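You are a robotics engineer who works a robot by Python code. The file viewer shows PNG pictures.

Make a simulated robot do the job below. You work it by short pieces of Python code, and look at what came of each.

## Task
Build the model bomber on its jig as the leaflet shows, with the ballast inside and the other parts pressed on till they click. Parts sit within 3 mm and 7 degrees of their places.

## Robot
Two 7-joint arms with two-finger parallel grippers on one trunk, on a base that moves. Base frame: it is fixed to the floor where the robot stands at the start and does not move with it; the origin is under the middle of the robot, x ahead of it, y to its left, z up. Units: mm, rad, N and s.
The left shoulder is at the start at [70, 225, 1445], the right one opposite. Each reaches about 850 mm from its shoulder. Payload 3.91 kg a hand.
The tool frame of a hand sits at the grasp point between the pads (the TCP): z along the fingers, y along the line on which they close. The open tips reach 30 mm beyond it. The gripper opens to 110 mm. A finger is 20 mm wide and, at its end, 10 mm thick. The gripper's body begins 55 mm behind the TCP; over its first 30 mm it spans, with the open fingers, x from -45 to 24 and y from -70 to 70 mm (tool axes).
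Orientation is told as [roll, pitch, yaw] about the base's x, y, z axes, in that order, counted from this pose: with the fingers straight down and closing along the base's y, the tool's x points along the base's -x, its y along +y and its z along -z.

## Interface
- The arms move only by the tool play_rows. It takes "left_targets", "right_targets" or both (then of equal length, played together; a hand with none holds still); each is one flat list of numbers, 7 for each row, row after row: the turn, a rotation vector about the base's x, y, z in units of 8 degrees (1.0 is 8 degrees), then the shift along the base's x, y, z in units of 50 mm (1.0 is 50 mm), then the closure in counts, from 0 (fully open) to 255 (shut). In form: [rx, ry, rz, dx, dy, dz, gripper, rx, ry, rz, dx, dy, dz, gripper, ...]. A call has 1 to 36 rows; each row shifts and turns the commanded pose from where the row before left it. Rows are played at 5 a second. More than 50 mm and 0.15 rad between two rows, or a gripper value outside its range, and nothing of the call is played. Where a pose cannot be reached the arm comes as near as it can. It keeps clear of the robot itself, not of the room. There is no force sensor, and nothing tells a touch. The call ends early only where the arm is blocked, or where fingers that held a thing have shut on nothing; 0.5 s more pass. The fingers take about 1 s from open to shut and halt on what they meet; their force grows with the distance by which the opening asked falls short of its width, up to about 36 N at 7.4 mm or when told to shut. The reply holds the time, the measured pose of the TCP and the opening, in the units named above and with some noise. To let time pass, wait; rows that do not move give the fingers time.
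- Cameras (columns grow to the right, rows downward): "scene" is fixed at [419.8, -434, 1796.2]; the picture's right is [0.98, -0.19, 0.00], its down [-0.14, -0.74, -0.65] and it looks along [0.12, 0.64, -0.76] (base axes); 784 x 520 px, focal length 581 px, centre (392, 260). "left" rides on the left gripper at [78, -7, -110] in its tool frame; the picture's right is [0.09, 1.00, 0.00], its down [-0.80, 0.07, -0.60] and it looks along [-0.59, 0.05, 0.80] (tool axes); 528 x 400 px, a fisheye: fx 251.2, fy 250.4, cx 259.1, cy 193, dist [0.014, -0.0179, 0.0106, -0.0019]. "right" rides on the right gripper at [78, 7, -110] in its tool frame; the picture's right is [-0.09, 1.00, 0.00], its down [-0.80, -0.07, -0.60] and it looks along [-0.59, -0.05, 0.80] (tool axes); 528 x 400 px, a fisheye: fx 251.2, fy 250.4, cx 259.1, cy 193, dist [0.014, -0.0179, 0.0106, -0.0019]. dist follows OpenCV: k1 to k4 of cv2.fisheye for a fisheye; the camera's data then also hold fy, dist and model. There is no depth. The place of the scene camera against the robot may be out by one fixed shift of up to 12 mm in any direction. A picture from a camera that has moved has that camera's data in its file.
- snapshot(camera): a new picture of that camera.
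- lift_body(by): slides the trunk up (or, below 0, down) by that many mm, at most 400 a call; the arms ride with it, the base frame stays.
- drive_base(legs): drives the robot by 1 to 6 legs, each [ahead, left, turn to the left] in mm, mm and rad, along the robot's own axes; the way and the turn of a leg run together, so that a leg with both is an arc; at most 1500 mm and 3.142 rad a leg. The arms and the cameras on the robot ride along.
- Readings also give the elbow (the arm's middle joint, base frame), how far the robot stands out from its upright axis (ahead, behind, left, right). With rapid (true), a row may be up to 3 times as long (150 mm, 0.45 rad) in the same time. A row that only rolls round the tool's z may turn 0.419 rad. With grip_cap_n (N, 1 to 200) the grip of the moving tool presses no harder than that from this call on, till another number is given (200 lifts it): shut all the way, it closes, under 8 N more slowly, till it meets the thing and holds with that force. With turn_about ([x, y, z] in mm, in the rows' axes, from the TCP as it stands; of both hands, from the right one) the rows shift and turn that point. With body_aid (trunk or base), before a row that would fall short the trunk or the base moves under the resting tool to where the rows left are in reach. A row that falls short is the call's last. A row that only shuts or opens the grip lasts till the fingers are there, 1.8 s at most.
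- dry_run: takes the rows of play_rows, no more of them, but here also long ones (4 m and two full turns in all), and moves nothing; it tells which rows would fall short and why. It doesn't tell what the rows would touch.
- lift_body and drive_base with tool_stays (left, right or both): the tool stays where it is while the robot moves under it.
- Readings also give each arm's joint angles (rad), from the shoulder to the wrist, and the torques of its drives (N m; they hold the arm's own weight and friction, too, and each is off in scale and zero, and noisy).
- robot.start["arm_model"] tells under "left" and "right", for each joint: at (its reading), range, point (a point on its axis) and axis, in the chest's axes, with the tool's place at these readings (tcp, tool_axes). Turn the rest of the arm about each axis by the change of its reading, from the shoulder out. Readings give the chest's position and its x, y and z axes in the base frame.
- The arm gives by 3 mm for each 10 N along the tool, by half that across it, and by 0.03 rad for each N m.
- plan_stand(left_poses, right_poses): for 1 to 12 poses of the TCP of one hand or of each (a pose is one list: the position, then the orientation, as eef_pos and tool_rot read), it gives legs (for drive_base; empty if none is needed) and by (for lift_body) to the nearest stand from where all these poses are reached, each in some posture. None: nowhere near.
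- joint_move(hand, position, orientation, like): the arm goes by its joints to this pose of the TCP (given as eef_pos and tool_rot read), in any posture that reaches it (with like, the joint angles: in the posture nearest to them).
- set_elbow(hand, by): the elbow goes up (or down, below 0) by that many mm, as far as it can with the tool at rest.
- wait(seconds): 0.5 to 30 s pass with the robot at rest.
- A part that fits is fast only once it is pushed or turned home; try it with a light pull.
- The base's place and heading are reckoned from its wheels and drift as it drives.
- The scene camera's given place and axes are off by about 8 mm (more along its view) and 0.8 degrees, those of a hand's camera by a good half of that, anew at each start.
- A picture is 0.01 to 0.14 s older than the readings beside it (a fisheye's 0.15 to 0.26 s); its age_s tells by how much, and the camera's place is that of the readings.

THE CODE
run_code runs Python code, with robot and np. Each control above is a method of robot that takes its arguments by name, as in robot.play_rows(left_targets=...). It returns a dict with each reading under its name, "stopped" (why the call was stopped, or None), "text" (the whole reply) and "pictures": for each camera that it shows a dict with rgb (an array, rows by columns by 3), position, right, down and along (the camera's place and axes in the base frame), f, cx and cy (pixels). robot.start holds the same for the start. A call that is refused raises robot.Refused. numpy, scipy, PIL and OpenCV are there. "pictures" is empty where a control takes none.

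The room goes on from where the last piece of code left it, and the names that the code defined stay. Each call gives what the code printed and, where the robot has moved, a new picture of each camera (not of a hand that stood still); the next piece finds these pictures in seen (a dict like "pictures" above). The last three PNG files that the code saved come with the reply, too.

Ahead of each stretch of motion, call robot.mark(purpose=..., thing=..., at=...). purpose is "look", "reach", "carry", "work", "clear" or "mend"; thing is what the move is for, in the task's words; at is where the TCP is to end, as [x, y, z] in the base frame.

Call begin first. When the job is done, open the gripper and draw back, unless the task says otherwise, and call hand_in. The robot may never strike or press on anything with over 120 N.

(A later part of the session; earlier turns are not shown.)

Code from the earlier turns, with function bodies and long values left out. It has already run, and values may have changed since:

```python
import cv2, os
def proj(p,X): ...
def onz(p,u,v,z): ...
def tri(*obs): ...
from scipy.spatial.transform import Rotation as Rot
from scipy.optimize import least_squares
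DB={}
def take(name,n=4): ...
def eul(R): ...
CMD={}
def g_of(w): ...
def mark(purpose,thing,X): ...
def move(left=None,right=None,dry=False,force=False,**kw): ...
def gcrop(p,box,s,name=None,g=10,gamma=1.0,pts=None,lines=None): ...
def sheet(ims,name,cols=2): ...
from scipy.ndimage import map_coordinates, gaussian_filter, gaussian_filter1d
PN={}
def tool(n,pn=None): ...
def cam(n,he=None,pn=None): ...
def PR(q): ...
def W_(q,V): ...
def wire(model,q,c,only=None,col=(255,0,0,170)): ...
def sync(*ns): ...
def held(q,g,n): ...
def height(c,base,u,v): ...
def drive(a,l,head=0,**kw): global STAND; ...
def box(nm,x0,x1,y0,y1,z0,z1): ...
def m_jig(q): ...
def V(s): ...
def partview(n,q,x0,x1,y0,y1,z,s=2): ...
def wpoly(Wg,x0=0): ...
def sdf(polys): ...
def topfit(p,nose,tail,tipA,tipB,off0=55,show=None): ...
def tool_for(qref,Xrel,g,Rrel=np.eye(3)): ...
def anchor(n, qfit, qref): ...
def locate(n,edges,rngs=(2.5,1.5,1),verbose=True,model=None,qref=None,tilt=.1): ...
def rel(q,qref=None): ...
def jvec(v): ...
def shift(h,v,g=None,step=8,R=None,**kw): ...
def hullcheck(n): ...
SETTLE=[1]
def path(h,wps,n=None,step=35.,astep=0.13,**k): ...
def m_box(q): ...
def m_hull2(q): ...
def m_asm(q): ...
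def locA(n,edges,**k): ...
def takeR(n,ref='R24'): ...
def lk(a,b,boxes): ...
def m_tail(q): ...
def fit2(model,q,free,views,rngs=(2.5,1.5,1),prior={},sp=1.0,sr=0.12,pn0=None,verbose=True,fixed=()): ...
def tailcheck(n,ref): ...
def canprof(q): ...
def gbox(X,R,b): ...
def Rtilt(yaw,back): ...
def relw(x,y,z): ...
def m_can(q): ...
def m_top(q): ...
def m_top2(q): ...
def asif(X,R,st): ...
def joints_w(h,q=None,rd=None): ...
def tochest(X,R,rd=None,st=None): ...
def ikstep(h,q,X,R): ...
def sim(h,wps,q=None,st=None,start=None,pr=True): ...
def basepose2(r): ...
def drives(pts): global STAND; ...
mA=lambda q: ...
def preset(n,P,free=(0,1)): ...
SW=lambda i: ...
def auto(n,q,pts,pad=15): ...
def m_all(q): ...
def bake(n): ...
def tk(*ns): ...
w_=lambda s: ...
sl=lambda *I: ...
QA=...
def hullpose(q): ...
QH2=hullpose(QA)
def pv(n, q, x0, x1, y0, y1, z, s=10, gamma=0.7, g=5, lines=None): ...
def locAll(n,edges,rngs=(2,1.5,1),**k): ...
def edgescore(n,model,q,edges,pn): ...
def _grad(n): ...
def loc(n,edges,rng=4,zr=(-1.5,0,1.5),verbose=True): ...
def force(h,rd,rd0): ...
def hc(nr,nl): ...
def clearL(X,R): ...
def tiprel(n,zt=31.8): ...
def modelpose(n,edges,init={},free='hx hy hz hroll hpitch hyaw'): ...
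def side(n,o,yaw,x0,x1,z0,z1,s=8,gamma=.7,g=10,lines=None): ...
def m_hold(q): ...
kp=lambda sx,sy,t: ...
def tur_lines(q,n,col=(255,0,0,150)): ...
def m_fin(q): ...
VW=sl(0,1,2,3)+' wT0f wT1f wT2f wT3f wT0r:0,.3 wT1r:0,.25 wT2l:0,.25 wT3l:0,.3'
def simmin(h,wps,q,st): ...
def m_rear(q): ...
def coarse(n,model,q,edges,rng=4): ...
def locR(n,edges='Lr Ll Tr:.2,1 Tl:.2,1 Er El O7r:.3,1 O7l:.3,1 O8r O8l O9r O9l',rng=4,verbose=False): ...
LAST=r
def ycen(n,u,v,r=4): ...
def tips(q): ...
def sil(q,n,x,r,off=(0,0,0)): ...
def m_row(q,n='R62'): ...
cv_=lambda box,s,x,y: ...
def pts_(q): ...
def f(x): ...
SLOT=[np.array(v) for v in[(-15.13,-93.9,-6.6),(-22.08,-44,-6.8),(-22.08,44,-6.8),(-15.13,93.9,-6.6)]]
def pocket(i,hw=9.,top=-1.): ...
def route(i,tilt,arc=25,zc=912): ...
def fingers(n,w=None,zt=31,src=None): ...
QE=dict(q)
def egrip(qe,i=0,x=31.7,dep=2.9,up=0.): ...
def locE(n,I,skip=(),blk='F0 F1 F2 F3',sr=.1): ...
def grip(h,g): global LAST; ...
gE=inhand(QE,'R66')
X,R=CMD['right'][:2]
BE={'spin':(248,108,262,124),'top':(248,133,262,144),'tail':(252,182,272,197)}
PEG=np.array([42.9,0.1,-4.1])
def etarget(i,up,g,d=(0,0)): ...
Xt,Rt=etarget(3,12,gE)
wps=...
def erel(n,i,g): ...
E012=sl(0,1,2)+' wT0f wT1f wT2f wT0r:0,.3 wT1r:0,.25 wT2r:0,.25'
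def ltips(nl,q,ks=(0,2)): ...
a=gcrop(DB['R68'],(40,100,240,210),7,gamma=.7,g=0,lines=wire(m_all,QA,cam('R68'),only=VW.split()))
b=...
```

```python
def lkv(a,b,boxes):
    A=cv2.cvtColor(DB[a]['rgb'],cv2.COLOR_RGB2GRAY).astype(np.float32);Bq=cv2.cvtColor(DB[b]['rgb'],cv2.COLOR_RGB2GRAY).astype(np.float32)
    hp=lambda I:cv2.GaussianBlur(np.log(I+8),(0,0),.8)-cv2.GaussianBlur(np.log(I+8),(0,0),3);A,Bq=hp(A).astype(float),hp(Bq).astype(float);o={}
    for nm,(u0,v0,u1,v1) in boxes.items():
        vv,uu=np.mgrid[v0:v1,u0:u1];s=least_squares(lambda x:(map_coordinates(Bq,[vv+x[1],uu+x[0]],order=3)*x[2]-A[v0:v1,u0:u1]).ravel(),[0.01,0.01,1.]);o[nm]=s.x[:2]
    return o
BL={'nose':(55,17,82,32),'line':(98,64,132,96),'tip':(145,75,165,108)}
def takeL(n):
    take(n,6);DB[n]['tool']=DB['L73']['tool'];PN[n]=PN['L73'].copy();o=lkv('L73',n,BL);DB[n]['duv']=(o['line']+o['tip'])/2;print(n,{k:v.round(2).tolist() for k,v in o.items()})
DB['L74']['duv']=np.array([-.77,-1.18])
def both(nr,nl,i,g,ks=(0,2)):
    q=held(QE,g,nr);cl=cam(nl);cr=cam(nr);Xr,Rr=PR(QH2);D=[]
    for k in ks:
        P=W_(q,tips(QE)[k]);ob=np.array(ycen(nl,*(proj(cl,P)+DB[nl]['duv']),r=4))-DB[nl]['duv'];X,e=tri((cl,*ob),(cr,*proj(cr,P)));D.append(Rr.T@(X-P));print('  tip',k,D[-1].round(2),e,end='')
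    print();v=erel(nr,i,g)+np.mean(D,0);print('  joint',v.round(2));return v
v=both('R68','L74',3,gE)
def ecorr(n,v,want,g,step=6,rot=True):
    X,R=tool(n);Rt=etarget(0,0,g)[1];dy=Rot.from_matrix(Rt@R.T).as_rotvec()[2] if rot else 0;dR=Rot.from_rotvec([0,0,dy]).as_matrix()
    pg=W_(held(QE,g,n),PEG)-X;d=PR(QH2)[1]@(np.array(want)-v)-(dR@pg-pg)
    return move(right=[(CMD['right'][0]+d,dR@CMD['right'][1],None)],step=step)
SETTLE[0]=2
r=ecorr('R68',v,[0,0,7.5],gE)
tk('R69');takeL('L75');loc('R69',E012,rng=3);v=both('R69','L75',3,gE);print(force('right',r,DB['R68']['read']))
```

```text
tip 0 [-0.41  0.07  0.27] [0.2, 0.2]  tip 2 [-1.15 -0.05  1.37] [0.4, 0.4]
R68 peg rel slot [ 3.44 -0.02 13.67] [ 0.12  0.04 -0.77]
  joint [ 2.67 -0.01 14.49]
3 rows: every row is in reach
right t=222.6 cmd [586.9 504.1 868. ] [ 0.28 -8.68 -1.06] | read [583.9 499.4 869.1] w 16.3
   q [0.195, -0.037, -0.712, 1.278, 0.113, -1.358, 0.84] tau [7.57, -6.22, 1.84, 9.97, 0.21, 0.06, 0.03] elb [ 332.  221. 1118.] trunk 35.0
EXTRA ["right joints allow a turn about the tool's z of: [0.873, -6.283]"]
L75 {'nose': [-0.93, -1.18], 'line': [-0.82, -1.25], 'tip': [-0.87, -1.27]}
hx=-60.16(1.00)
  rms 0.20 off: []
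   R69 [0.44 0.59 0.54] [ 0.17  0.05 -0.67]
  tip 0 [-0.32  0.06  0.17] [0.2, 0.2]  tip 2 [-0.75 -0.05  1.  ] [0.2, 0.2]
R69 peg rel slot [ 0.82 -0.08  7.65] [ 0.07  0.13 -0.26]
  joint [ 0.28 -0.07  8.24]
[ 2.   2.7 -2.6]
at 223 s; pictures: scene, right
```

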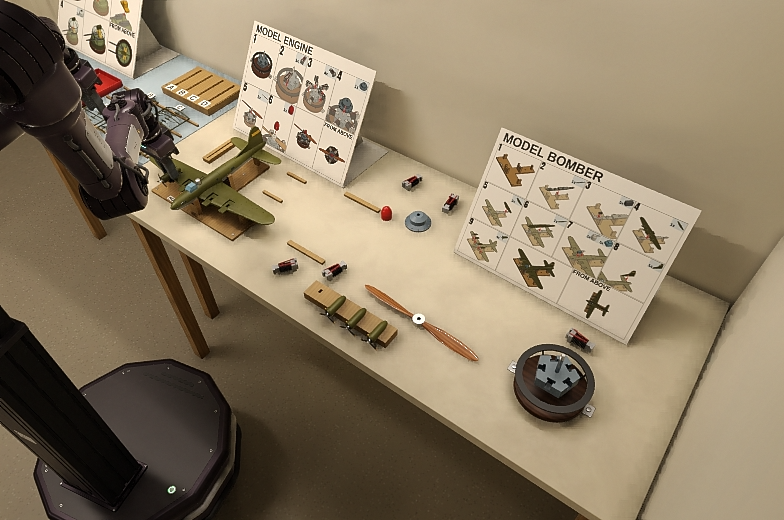

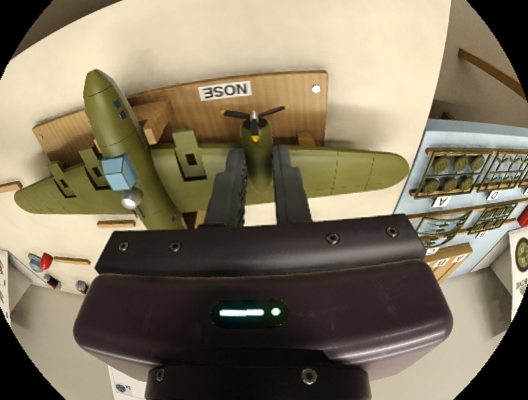

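```python
r=ecorr('R69',v,[0,0,-0.5],gE,step=3,rot=False)
tk('R70');takeL('L76');loc('R70',E012,rng=3);v=both('R70','L76',3,gE);print(force('right',r,DB['R69']['read']));lk('R69','R70',BE)
```

```text
4 rows: every row is in reach
right t=223.9 cmd [586.6 504.2 859.3] [ 0.28 -8.68 -1.06] | read [584.1 499.2 861.2] w 16.3
   q [0.199, -0.037, -0.719, 1.257, 0.115, -1.332, 0.84] tau [5.72, -5.04, 1.0, 7.42, 0.09, -0.12, 0.05] elb [ 331.  221. 1119.] trunk 35.0
EXTRA ["right joints allow a turn about the tool's z of: [0.698, -6.283]"]
L76 {'nose': [-0.74, -1.1], 'line': [-0.48, 0.1], 'tip': [-0.4, 0.5]}
hx=-60.16(1.00)
  rms 0.15 off: []
   R70 [ 0.53  0.1  -1.13] [ 0.07  0.09 -0.37]
  tip 0 [-1.37  0.32  0.48] [0.9, 0.9]  tip 2 [-0.84  0.01  0.69] [0.5, 0.5]
R70 peg rel slot [ 0.77 -0.27 -0.1 ] [ 0.05 -0.36  0.36]
  joint [-0.33 -0.11  0.48]
[ 0.8  1.3 -7.3]
spin [-0.04 -0.01] | top [-0.02 -0.03] | tail [-0.05  0.02] |
at 224 s; pictures: scene, right
```

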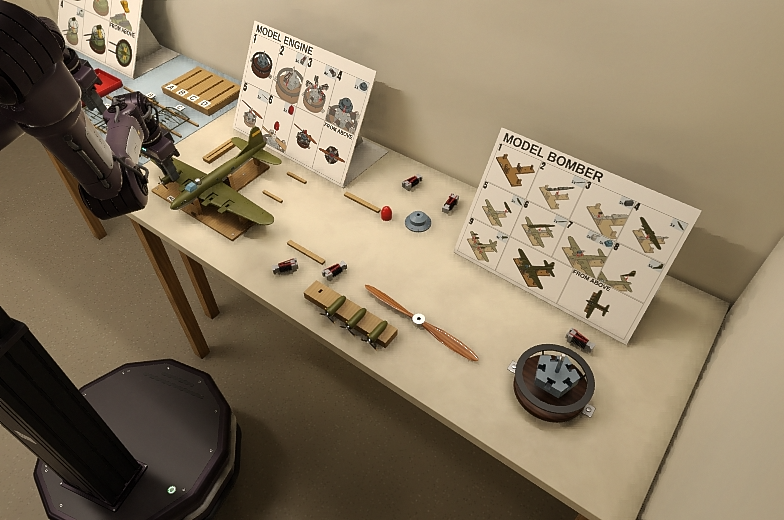

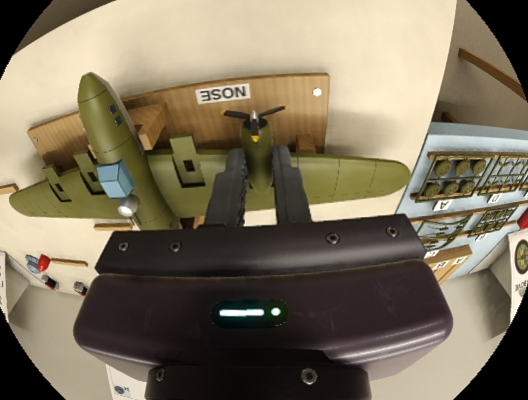

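```python
mark('work','engine',CMD['right'][0]+[0,0,-7.5])
r=shift('right',[-0.3,0,-7.5],step=3)
tk('R71');takeL('L77');loc('R71',E012,rng=3);v=both('R71','L77',3,gE);print(force('right',r,DB['R69']['read']));lk('R69','R71',BE)
ims=[gcrop(DB[n],(15,25,115,95),7,gamma=.7,g=0) for n in('L76','L77')]+[gcrop(DB[n],(150,95,330,205),700/180,gamma=.7,g=0) for n in('R70','R71')];sheet(ims,'/tmp/a.png')
```

```text
4 rows: every row is in reach
right t=225.2 cmd [586.3 504.2 851.8] [ 0.28 -8.68 -1.06] | read [584.1 499.3 860.8] w 16.3
   q [0.206, -0.04, -0.724, 1.243, 0.119, -1.33, 0.841] tau [3.22, -3.21, 1.74, 2.78, -0.02, 0.45, 0.06] elb [ 333.  222. 1118.] trunk 35.0
EXTRA ["right joints allow a turn about the tool's z of: [0.698, -6.283]"]
L77 {'nose': [-0.42, -0.76], 'line': [-0.34, 0.42], 'tip': [-0.12, 0.94]}
hx=-60.16(1.00)
  rms 0.19 off: []
   R71 [ 0.57 -0.67 -1.54] [ 0.15  0.03 -0.4 ]
  tip 0 [-1.08  0.27  0.22] [0.8, 0.8]  tip 2 [-0.57  0.1  -0.07] [0.5, 0.5]
R71 peg rel slot [ 0.73 -0.23 -0.27] [-0.2  -0.57  0.4 ]
  joint [-0.1  -0.05 -0.2 ]
[  6.7   5.7 -23.6]
spin [-0.11 -0.02] | top [-0.04 -0.  ] | tail [-0.06 -0.57] |
at 225 s; pictures: scene, a.png
```

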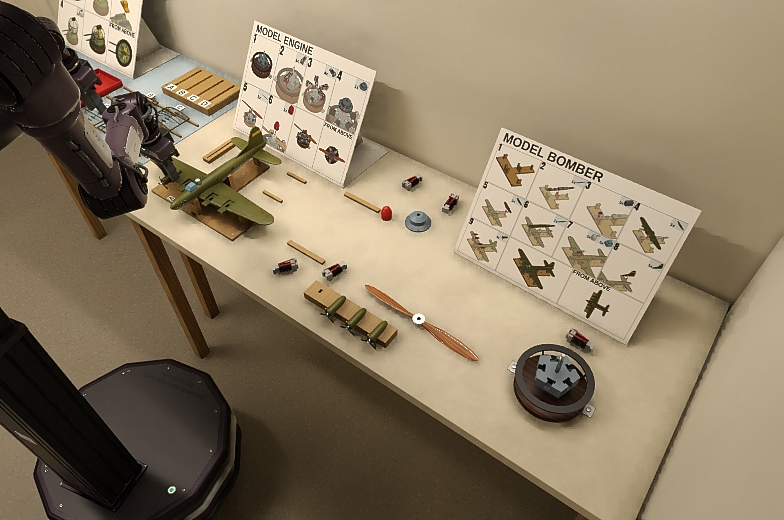

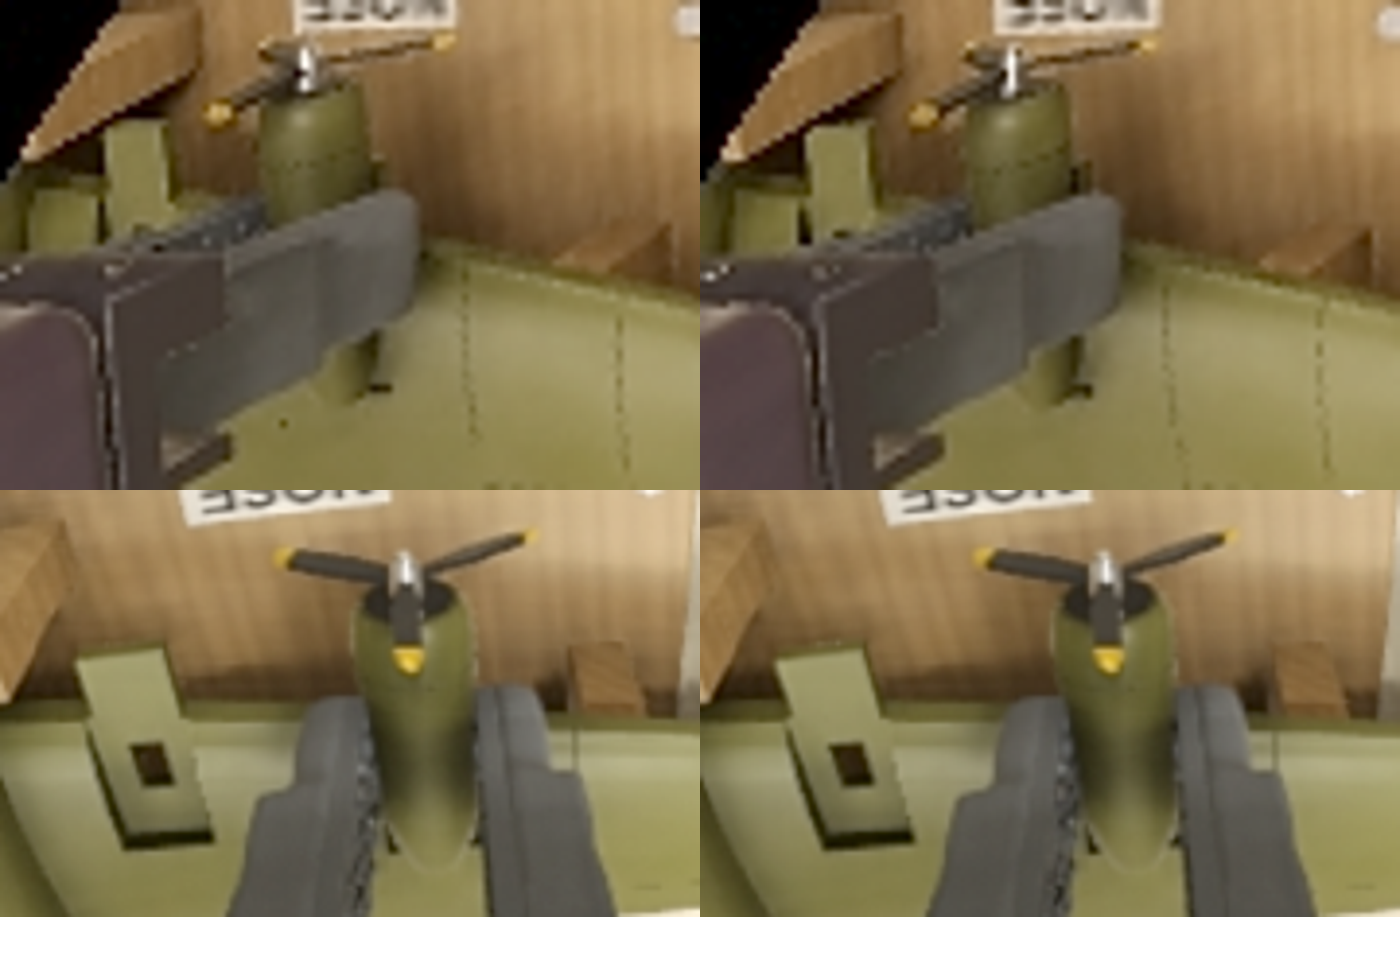

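```python
r=shift('right',[0.5,0,13.5],step=6)
tk('R72');takeL('L78');loc('R72',E012,rng=3,zr=(-4.5,-3,-1.5,0));v=erel('R72',3,gE);print(force('right',r,DB['R69']['read']));lk('R69','R72',BE)
BW={'slot':(178,160,200,176),'nose':(198,84,250,103),'tip':(385,155,418,196),'screw':(310,85,326,100)}
lk('R70','R72',BW)
ims=[gcrop(DB[n],(15,25,115,95),7,gamma=.7,g=0) for n in('L77','L78')]+[gcrop(DB[n],(150,95,330,205),700/180,gamma=.7,g=0) for n in('R71','R72')];sheet(ims,'/tmp/a.png')
```

```text
4 rows: every row is in reach
right t=226.5 cmd [586.8 504.2 865.3] [ 0.28 -8.68 -1.06] | read [584.1 498.3 865.9] w 16.3
   q [0.192, -0.035, -0.714, 1.276, 0.113, -1.346, 0.836] tau [7.45, -6.16, 1.79, 9.73, 0.26, -0.03, 0.0] elb [ 331.  219. 1118.] trunk 35.0
EXTRA ["right joints allow a turn about the tool's z of: [0.873, -6.283]"]
L78 {'nose': [-0.86, -1.1], 'line': [-0.74, 0.35], 'tip': [-0.79, 0.69]}
hx=-60.16(1.00)
  rms 0.20 off: [('R72', 'wT0f', -0.49)]
   R72 [-1.05  1.12 -0.89] [ 0.01  0.04 -0.35]
R72 peg rel slot [ 0.25 -0.65  3.39] [-0.06 -0.17  0.3 ]
[ 0.   0.  -0.5]
spin [-0.03  0.  ] | top [-0.09 -0.  ] | tail [-0.2   0.26] | 
slot [ 1.65 -2.72] | nose [ 0.98 -1.71] | tip [-1.07 -2.26] | screw [-0.62 -1.72] |
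at 227 s; pictures: scene, right, a.png
```

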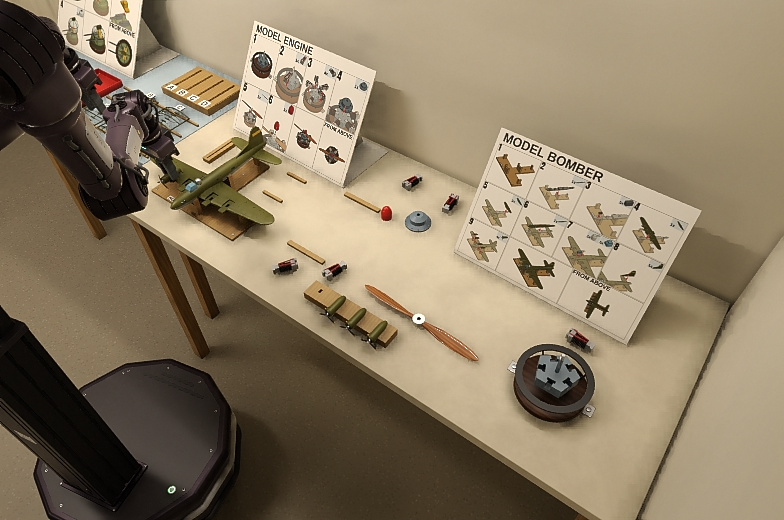

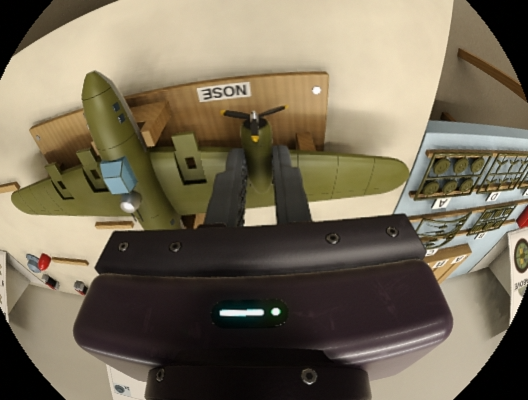

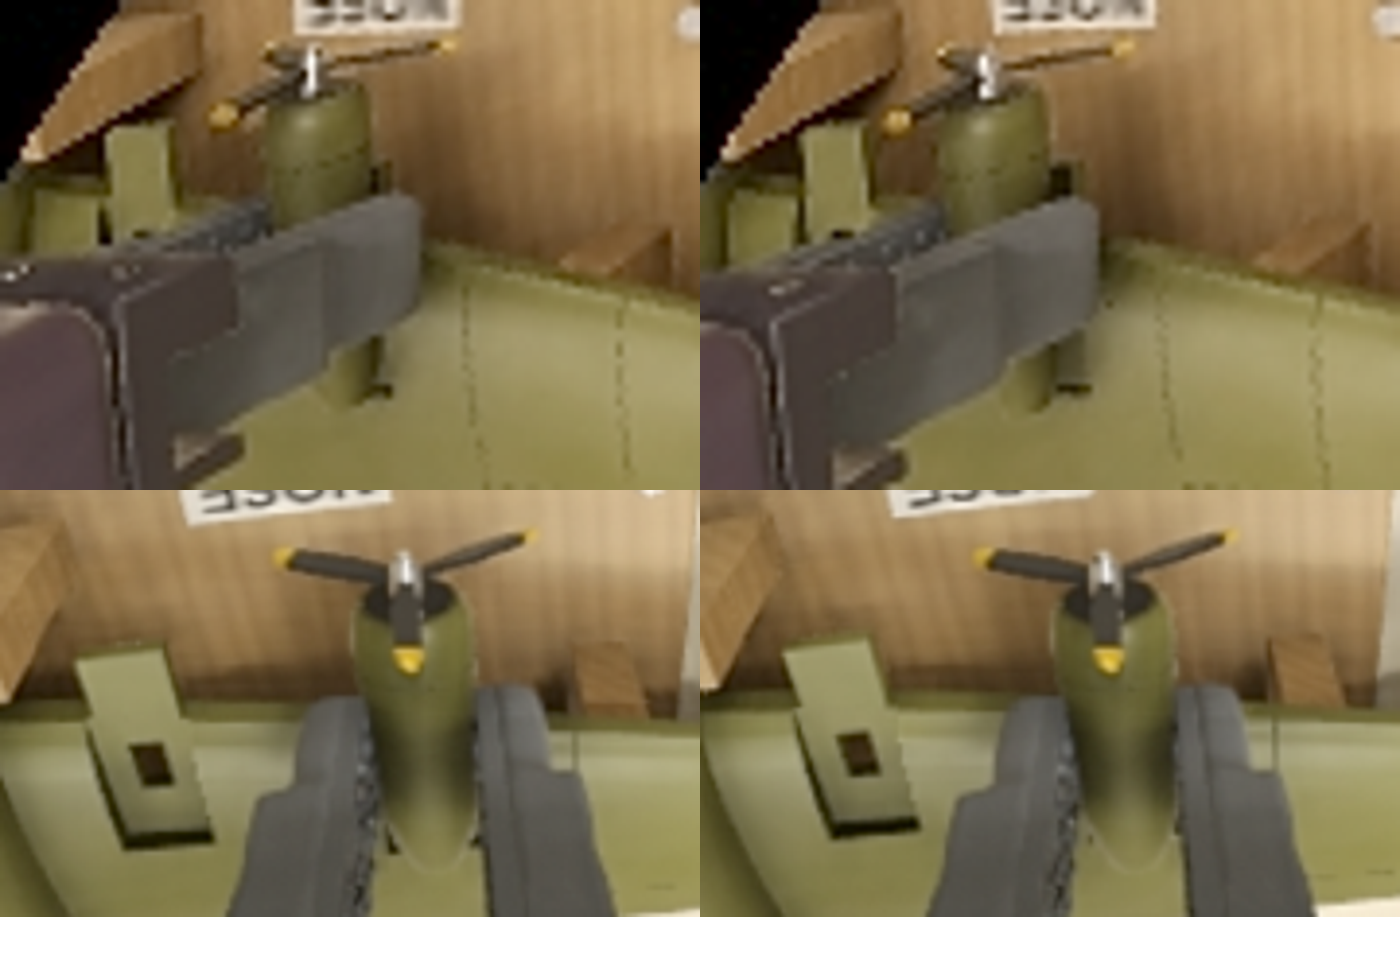

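```python
def elines(q,c):
    L=[]
    for s in(1,-1): L.append((proj(c,W_(q,[[19,7.6*s,-4.1],[50,7.6*s,-4.1]])),(255,0,0,160)))
    return L[:1]
ims=[]
for nl,nr in(('L75','R69'),('L76','R70'),('L77','R71'),('L78','R72')):
    c=cam(nl);q=held(QE,gE,nr);d=DB[nl]['duv']
    L=[(a+d,col) for a,col in elines(q,c)]+[(proj(c,W_(QH2,SLOT[3]+[[-24.4,-7.6,0],[-24.4,7.6,0],[17,7.6,0]]))+d,(0,0,255,160))]
    ims.append(gcrop(DB[nl],(46,38,80,88),14,gamma=.6,g=0,lines=L))
for nl in('L73','L76','L77','L78'): ims.append(gcrop(DB[nl],(46,38,80,88),14,gamma=.6,g=0))
sheet(ims,'/tmp/a.png',cols=4)
print([ (n,force('left',DB[n]['read'],DB['L47']['read']).tolist()) for n in('L48','L49','L50','L51','L52','L53','L54','L55','L56','L57','L58','L59')])
```

```text
[('L48', [7.8, -5.1, -23.3]), ('L49', [0.9, -0.5, -0.4]), ('L50', [-3.1, 1.5, 2.8]), ('L51', [-4.3, 2.1, 2.8]), ('L52', [-2.5, 1.8, 1.7]), ('L53', [-3.9, 2.9, 0.4]), ('L54', [3.1, -2.7, -28.1]), ('L55', [-5.6, 1.1, 3.5]), ('L56', [-2.7, 1.9, 4.3]), ('L57', [-3.9, 2.5, 4.4]), ('L58', [-5.2, 2.3, 1.5]), ('L59', [-1.4, 0.8, 0.9])]
at 227 s; pictures: a.png
```

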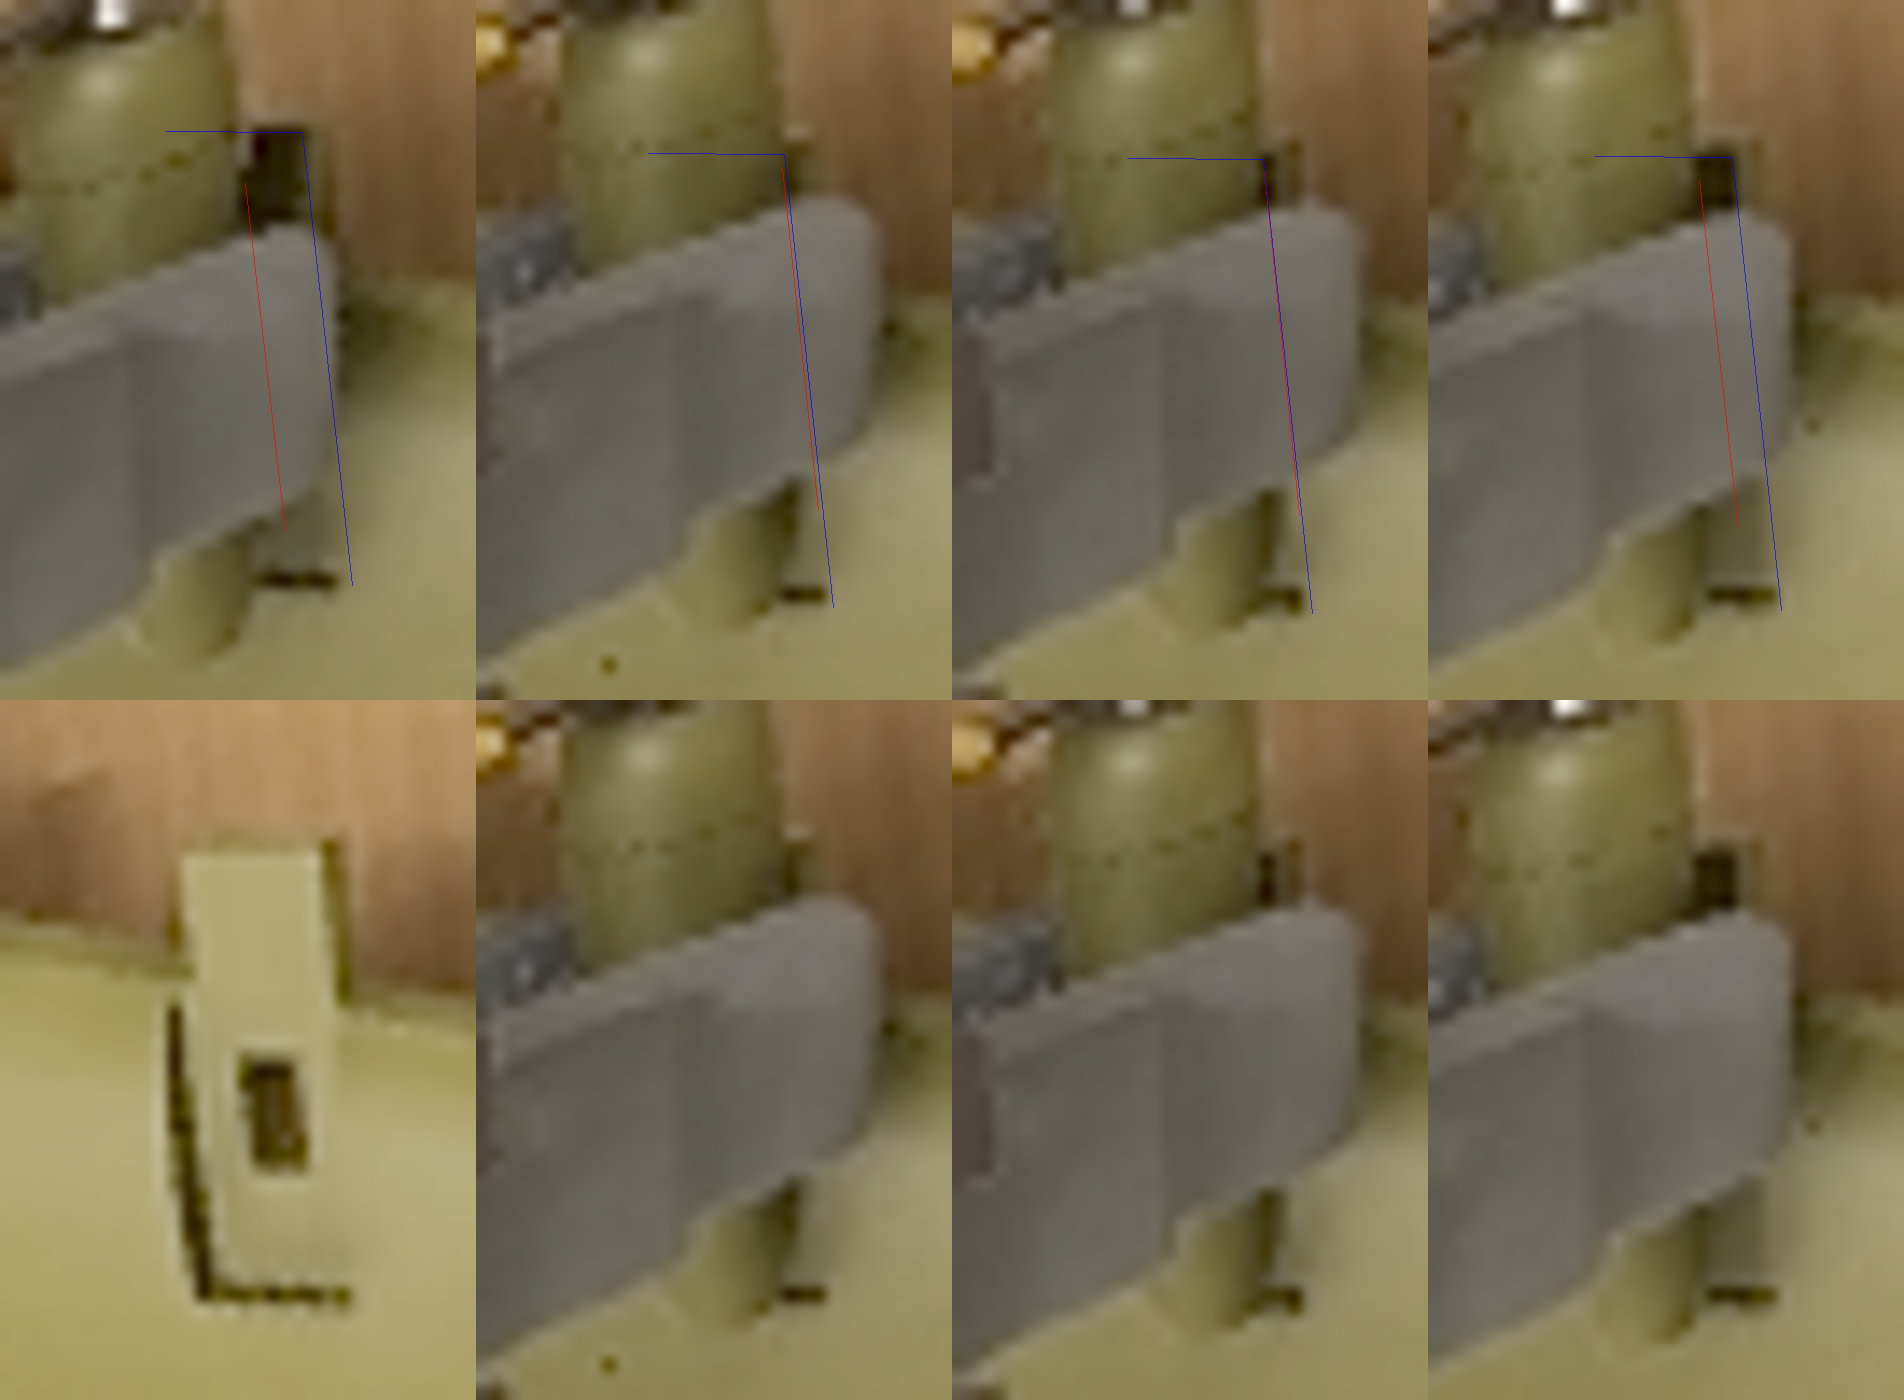

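```python
mark('work','engine',CMD['right'][0]+[0,0,10])
r=shift('right',[0,0.3,10],step=6)
tk('R73');takeL('L79');loc('R73',E012,rng=3);v=both('R73','L79',3,gE);print(force('right',r,DB['R69']['read']));lk('R69','R73',BE)
```

```text
3 rows: every row is in reach
right t=227.6 cmd [586.8 504.5 875.3] [ 0.28 -8.68 -1.06] | read [585.1 498.2 876. ] w 16.3
   q [0.192, -0.03, -0.714, 1.309, 0.115, -1.375, 0.833] tau [7.51, -5.85, 1.92, 9.99, 0.25, 0.04, 0.03] elb [ 330.  221. 1117.] trunk 35.0
EXTRA ["right joints allow a turn about the tool's z of: [0.873, -6.283]"]
L79 {'nose': [-0.86, -1.22], 'line': [-0.72, 0.22], 'tip': [-0.76, 0.55]}
hx=-60.16(1.00)
  rms 0.18 off: []
   R73 [ 0.15  0.74 -2.33] [ 0.09  0.08 -0.35]
  tip 0 [-0.67  0.13  0.35] [0.4, 0.4]  tip 2 [-1.09 -0.05  1.24] [0.4, 0.4]
R73 peg rel slot [ 0.44 -0.46 13.54] [ 0.04 -0.08  0.36]
  joint [-0.43 -0.42 14.33]
[-0.1 -0.7  0.3]
spin [ 0.02 -0.01] | top [-0.07 -0.  ] | tail [ 0.39 -0.64] |
at 228 s; pictures: scene, right
```

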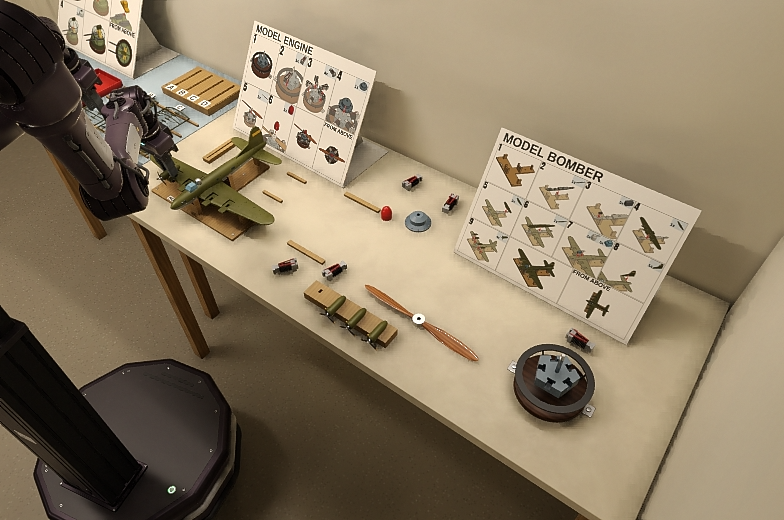

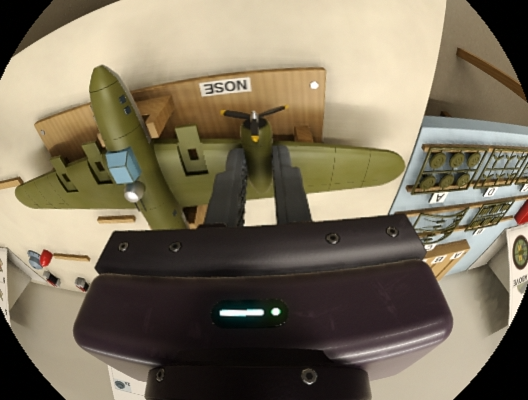

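```python
mark('work','engine',CMD['right'][0]+[0,0,-15])
r=shift('right',[-0.1,0.2,-15.5],step=4)
tk('R74');takeL('L80');loc('R74',E012,rng=3);v=both('R74','L80',3,gE);print(force('right',r,DB['R69']['read']));lk('R69','R74',BE);lk('R70','R74',BW)
```

```text
5 rows: every row is in reach
right t=229.1 cmd [586.7 504.7 859.8] [ 0.28 -8.68 -1.06] | read [585.6 500.1 862.9] w 16.3
   q [0.199, -0.042, -0.712, 1.253, 0.115, -1.332, 0.833] tau [6.85, -5.39, 1.66, 8.75, 0.28, 0.09, 0.03] elb [ 329.  222. 1119.] trunk 35.0
EXTRA ["right joints allow a turn about the tool's z of: [0.698, -6.283]"]
L80 {'nose': [-0.69, -0.86], 'line': [-0.47, 0.98], 'tip': [-0.47, 1.21]}
hx=-60.16(1.00)
  rms 0.19 off: []
   R74 [ 0.05 -0.07 -1.86] [ 0.12  0.07 -0.35]
  tip 0 [-1.24  0.3   0.33] [0.9, 0.9]  tip 2 [-1.24  0.01  1.13] [0.6, 0.6]
R74 peg rel slot [ 1.05 -0.43 -0.47] [-0.05 -0.25  0.34]
  joint [-0.19 -0.28  0.27]
[ 1.   0.5 -3.7]
spin [-0.06 -0.02] | top [-0.1  -0.02] | tail [-0.01 -0.23] | 
slot [ 0.05 -0.02] | nose [-0.09 -0.67] | tip [ 0.05 -0.  ] | screw [-0.02 -0.23] |
at 229 s; pictures: scene, right
```

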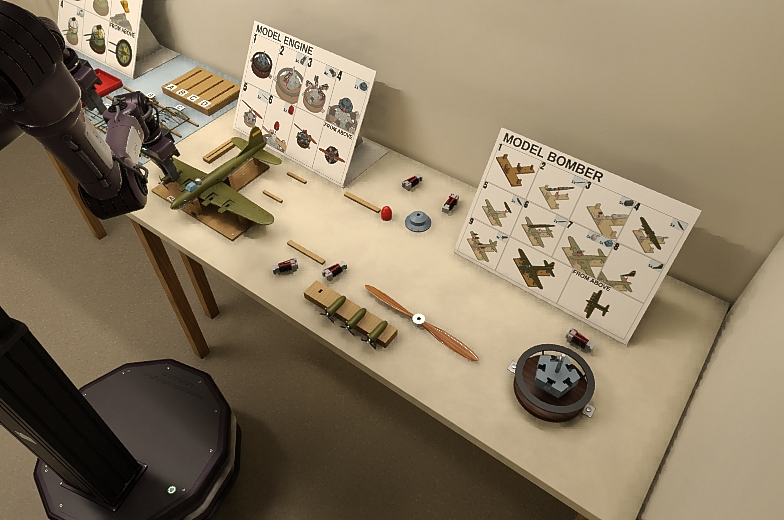

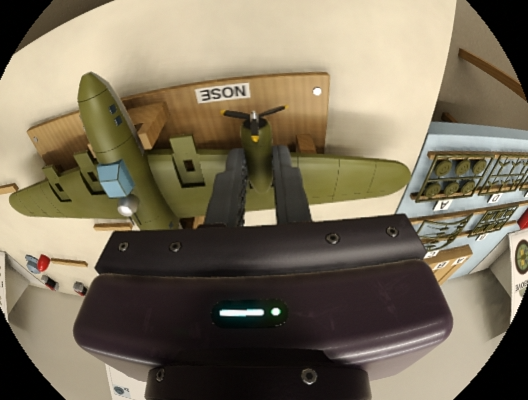

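```python
r=shift('right',[-0.9,-0.2,-11],step=3)
tk('R75');takeL('L81');loc('R75',E012,rng=3);v=both('R75','L81',3,gE);print(force('right',r,DB['R69']['read']));lk('R69','R75',BE);lk('R70','R75',BW);lk('R70','R71',BW)
```

```text
5 rows: every row is in reach
right t=230.6 cmd [585.8 504.5 848.8] [ 0.28 -8.68 -1.06] | read [586.5 500.2 862. ] w 16.3
   q [0.215, -0.042, -0.737, 1.234, 0.133, -1.328, 0.84] tau [0.51, -4.04, -0.03, -0.53, -0.45, 0.43, 0.16] elb [ 334.  224. 1123.] trunk 35.0
EXTRA ["right joints allow a turn about the tool's z of: [0.698, -6.283]"]
L81 {'nose': [-0.05, -0.72], 'line': [0.21, 1.14], 'tip': [0.34, 1.43]}
hx=-60.16(1.00)
  rms 0.21 off: []
   R75 [-0.59 -0.69 -1.33] [ 0.04  0.09 -0.31]
  tip 0 [-1.16  0.28  0.42] [0.8, 0.8]  tip 2 [-1.16  0.04  0.95] [0.6, 0.6]
R75 peg rel slot [ 1.04 -0.42 -0.74] [-0.57 -0.98  0.4 ]
  joint [-0.12 -0.25 -0.06]
[  7.7  11.6 -35. ]
spin [-0.02 -0.02] | top [-0.16 -0.01] | tail [-0.27 -0.25] | 
slot [ 0.01 -0.09] | nose [ 0.16 -1.06] | tip [0.71 0.56] | screw [ 0.82 -0.62] | 
slot [-0.    0.02] | nose [ 0.15 -0.09] | tip [0.53 0.42] | screw [0.25 0.12] |
at 231 s; pictures: scene
```

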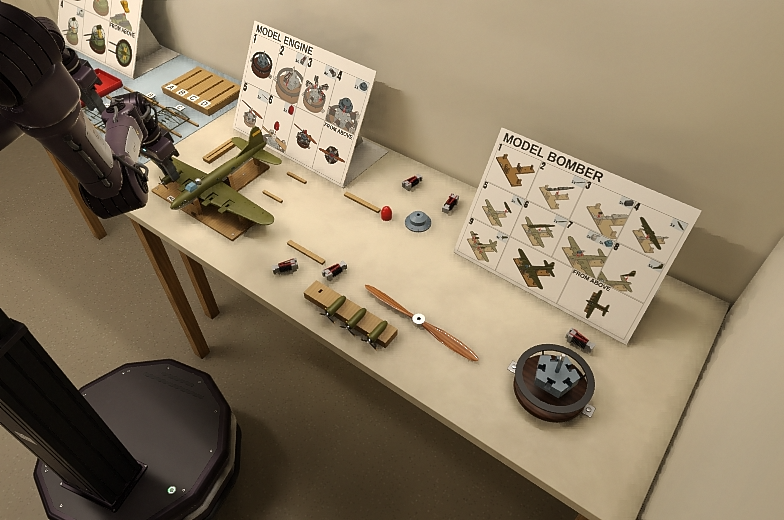

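```python
r=shift('right',[0.6,0,16],step=6)
tk('R76');takeL('L82');loc('R76',E012,rng=3,zr=(-4.5,-3,-1.5,0));v=erel('R76',3,gE);print(force('right',r,DB['R69']['read']));lk('R69','R76',BE)
lk('R74','R76',BW)
ims=[gcrop(DB[n],(15,25,115,95),7,gamma=.7,g=0) for n in('L81','L82')]+[gcrop(DB[n],(150,95,330,205),700/180,gamma=.7,g=0) for n in('R75','R76')];sheet(ims,'/tmp/a.png')
```

```text
4 rows: every row is in reach
right t=231.9 cmd [586.4 504.5 864.8] [ 0.28 -8.68 -1.06] | read [584.5 499.6 864.8] w 16.3
   q [0.194, -0.038, -0.71, 1.269, 0.119, -1.342, 0.829] tau [7.64, -6.19, 2.04, 9.93, 0.23, -0.02, -0.02] elb [ 331.  222. 1117.] trunk 35.0
EXTRA ["right joints allow a turn about the tool's z of: [0.873, -6.283]"]
L82 {'nose': [-0.82, -1.05], 'line': [-0.77, 0.34], 'tip': [-0.85, 0.63]}
hx=-60.16(1.00)
  rms 0.18 off: []
   R76 [-0.17  0.6  -1.01] [-0.02  0.05 -0.26]
R76 peg rel slot [ 0.1  -0.3   2.29] [-0.02 -0.13  0.35]
[ 0.1 -0.2  0.1]
spin [ 0.02 -0.01] | top [-0.14  0.01] | tail [-0.29 -0.23] | 
slot [ 0.96 -1.37] | nose [ 0.49 -0.27] | tip [-1.26 -1.19] | screw [-0.92 -0.39] |
at 232 s; pictures: scene, right, a.png
```

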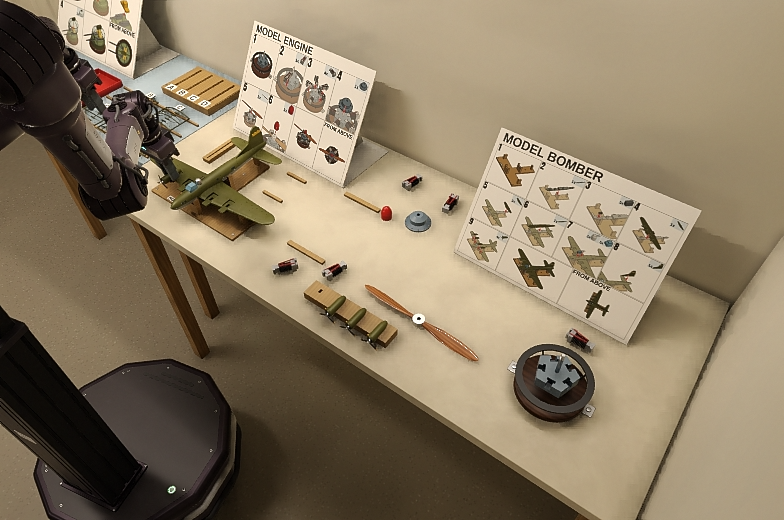

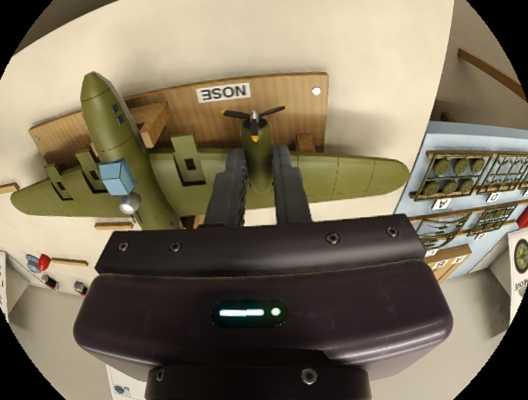

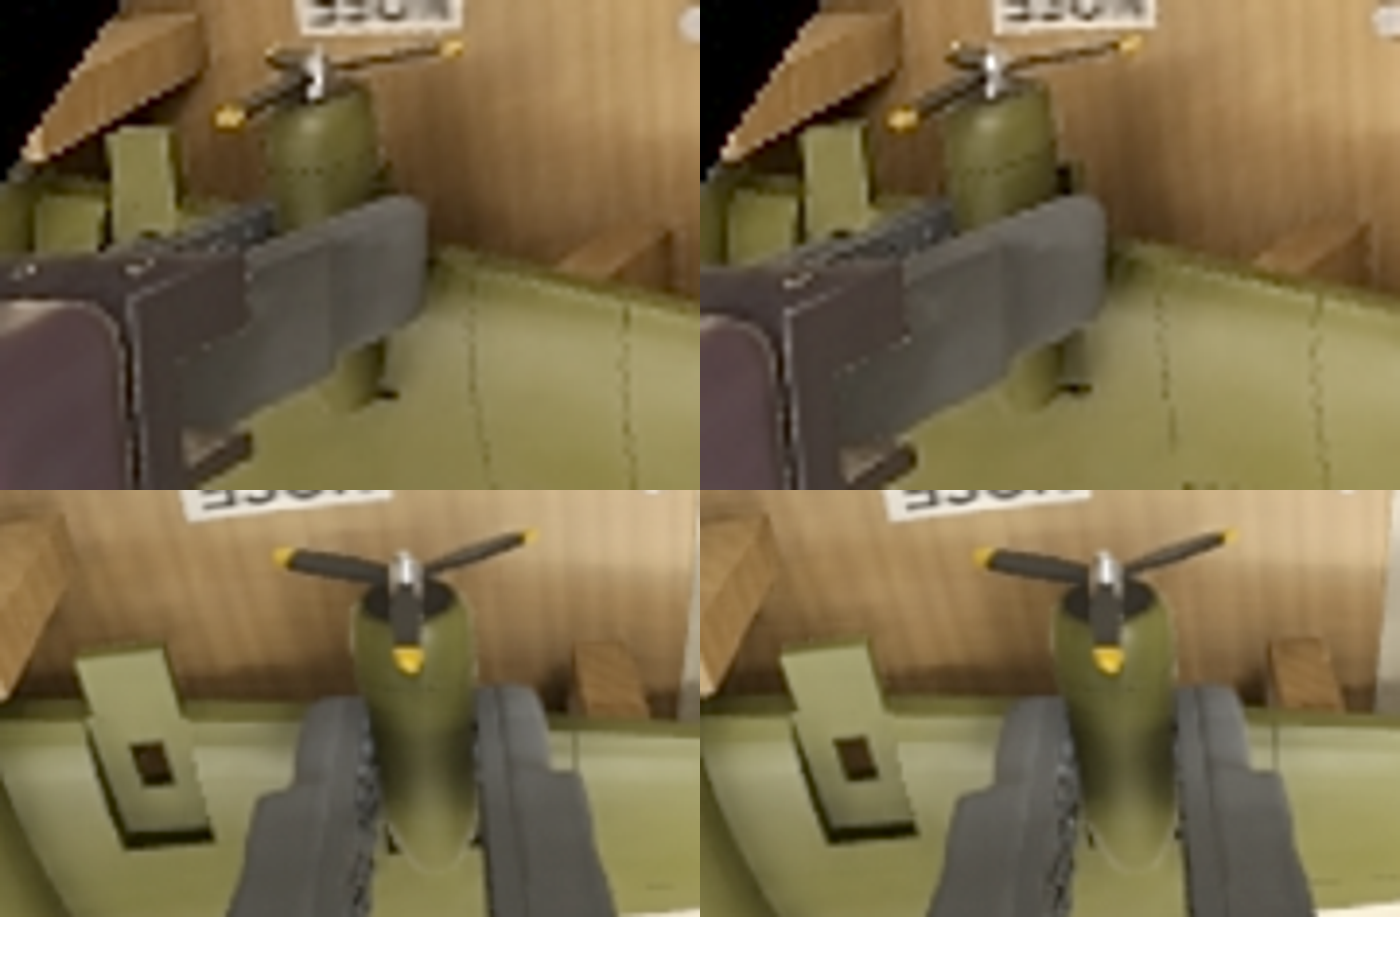

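```python
X,R=CMD['right'][:2]
mark('mend','engine',X+[0,0,-4.5])
r=move(right=[(X+[0,0,12],R,None)],step=6,quiet=True)
r=move(right=[(X+[-0.2,0.1,-4.8],R,None)],step=4)
tk('R77');takeL('L83');loc('R77',E012,rng=3);v=both('R77','L83',3,gE);print(force('right',r,DB['R69']['read']));lk('R69','R77',BE);lk('R74','R77',BW)
```

```text
3 rows: every row is in reach
EXTRA ["right joints allow a turn about the tool's z of: [0.873, -6.283]"]
6 rows: every row is in reach
right t=234.7 cmd [586.2 504.6 860. ] [ 0.28 -8.68 -1.06] | read [585.4 499.7 861.5] w 16.3
   q [0.197, -0.042, -0.716, 1.255, 0.124, -1.333, 0.829] tau [6.77, -5.64, 1.31, 9.02, 0.15, 0.08, 0.02] elb [ 331.  224. 1119.] trunk 35.0
EXTRA ["right joints allow a turn about the tool's z of: [0.698, -6.283]"]
L83 {'nose': [-0.73, -1.05], 'line': [-0.56, 0.07], 'tip': [-0.51, 0.27]}
hx=-60.16(1.00)
  rms 0.23 off: [('R77', 'wT1f', -0.46)]
   R77 [-0.16  0.52 -0.97] [ 0.2   0.02 -0.48]
  tip 0 [-1.51  0.33  0.67] [0.9, 0.9]  tip 2 [-0.72 -0.03  0.86] [0.3, 0.3]
R77 peg rel slot [0.56 0.12 0.11] [ 0.1  -0.29  0.19]
  joint [-0.55  0.27  0.88]
[ 0.2  0.5 -2.9]
spin [-0.09 -0.02] | top [-0.13 -0.01] | tail [ 0.08 -0.16] | 
slot [-0.27  0.31] | nose [0.08 0.63] | tip [ 0.12 -0.23] | screw [0.01 0.21] |
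at 235 s; pictures: scene
```

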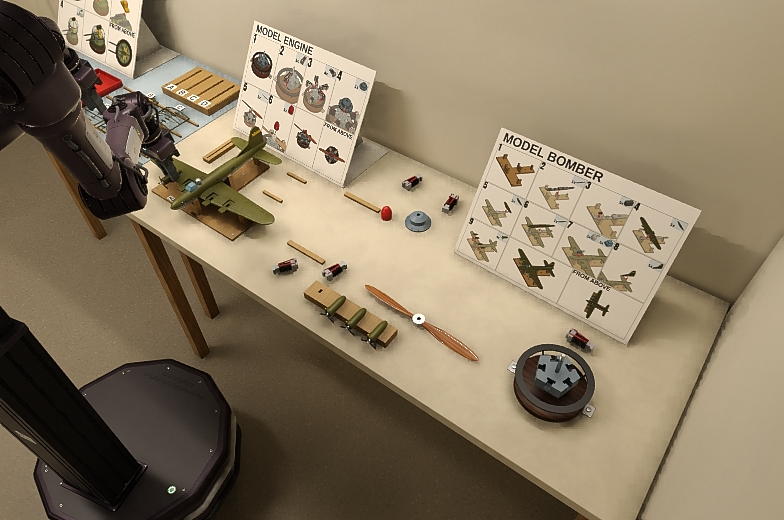

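```python
r=grip('right',g_of(23))
tk('R78');takeL('L84')
BLE={'spin':(55,30,64,40),'top':(42,37,52,46),'cowl':(52,36,70,50),'ltip':(72,27,84,36)}
lk('L83','L84',BLE);lk('R77','R78',BE);lk('R77','R78',BW)
r=shift('right',[1.5,0,4.2],step=6)
tk('R79');takeL('L85');loc('R79',E012,rng=3);v=erel('R79',3,gE);lk('L83','L85',BLE)
ims=[gcrop(DB[n],(15,25,115,95),7,gamma=.7,g=0) for n in('L83','L85')]+[gcrop(DB[n],(150,95,330,205),700/180,gamma=.7,g=0) for n in('R78','R79')];sheet(ims,'/tmp/a.png')
```

```text
w 23.3 None
L84 {'nose': [-1.09, -1.16], 'line': [-1.02, -1.25], 'tip': [-1.41, -1.61]}
spin [-0.77 -1.28] | top [-0.72 -2.37] | cowl [-0.68 -0.65] | ltip [-0.39 -0.45] | 
spin [2.96 0.33] | top [0.38 0.76] | tail [0.31 0.19] | 
slot [-3.13  0.65] | nose [-1.93  1.26] | tip [-0.85 -0.62] | screw [-2.26  0.94] | 
1 rows: every row is in reach
right t=236.2 cmd [587.7 504.6 864.2] [ 0.28 -8.68 -1.06] | read [586.1 499.7 864.1] w 23.3
   q [0.197, -0.045, -0.707, 1.257, 0.12, -1.337, 0.826] tau [6.94, -5.23, 1.44, 10.73, 0.26, 0.0, 0.05] elb [ 329.  225. 1119.] trunk 35.0
EXTRA ["right joints allow a turn about the tool's z of: [0.698, -6.283]"]
L85 {'nose': [-0.96, -1.47], 'line': [-0.94, -1.53], 'tip': [-1.14, -1.76]}
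hx=-60.16(1.00)
  rms 0.20 off: []
   R79 [1.5  2.22 0.46] [ 0.23  0.05 -0.81]
R79 peg rel slot [2.36 1.81 1.83] [ 0.34 -0.01 -0.3 ]
spin [-0.63 -1.74] | top [0.01 0.04] | cowl [-0.58 -2.  ] | ltip [-0.46 -0.68] |
at 236 s; pictures: scene, right, a.png
```

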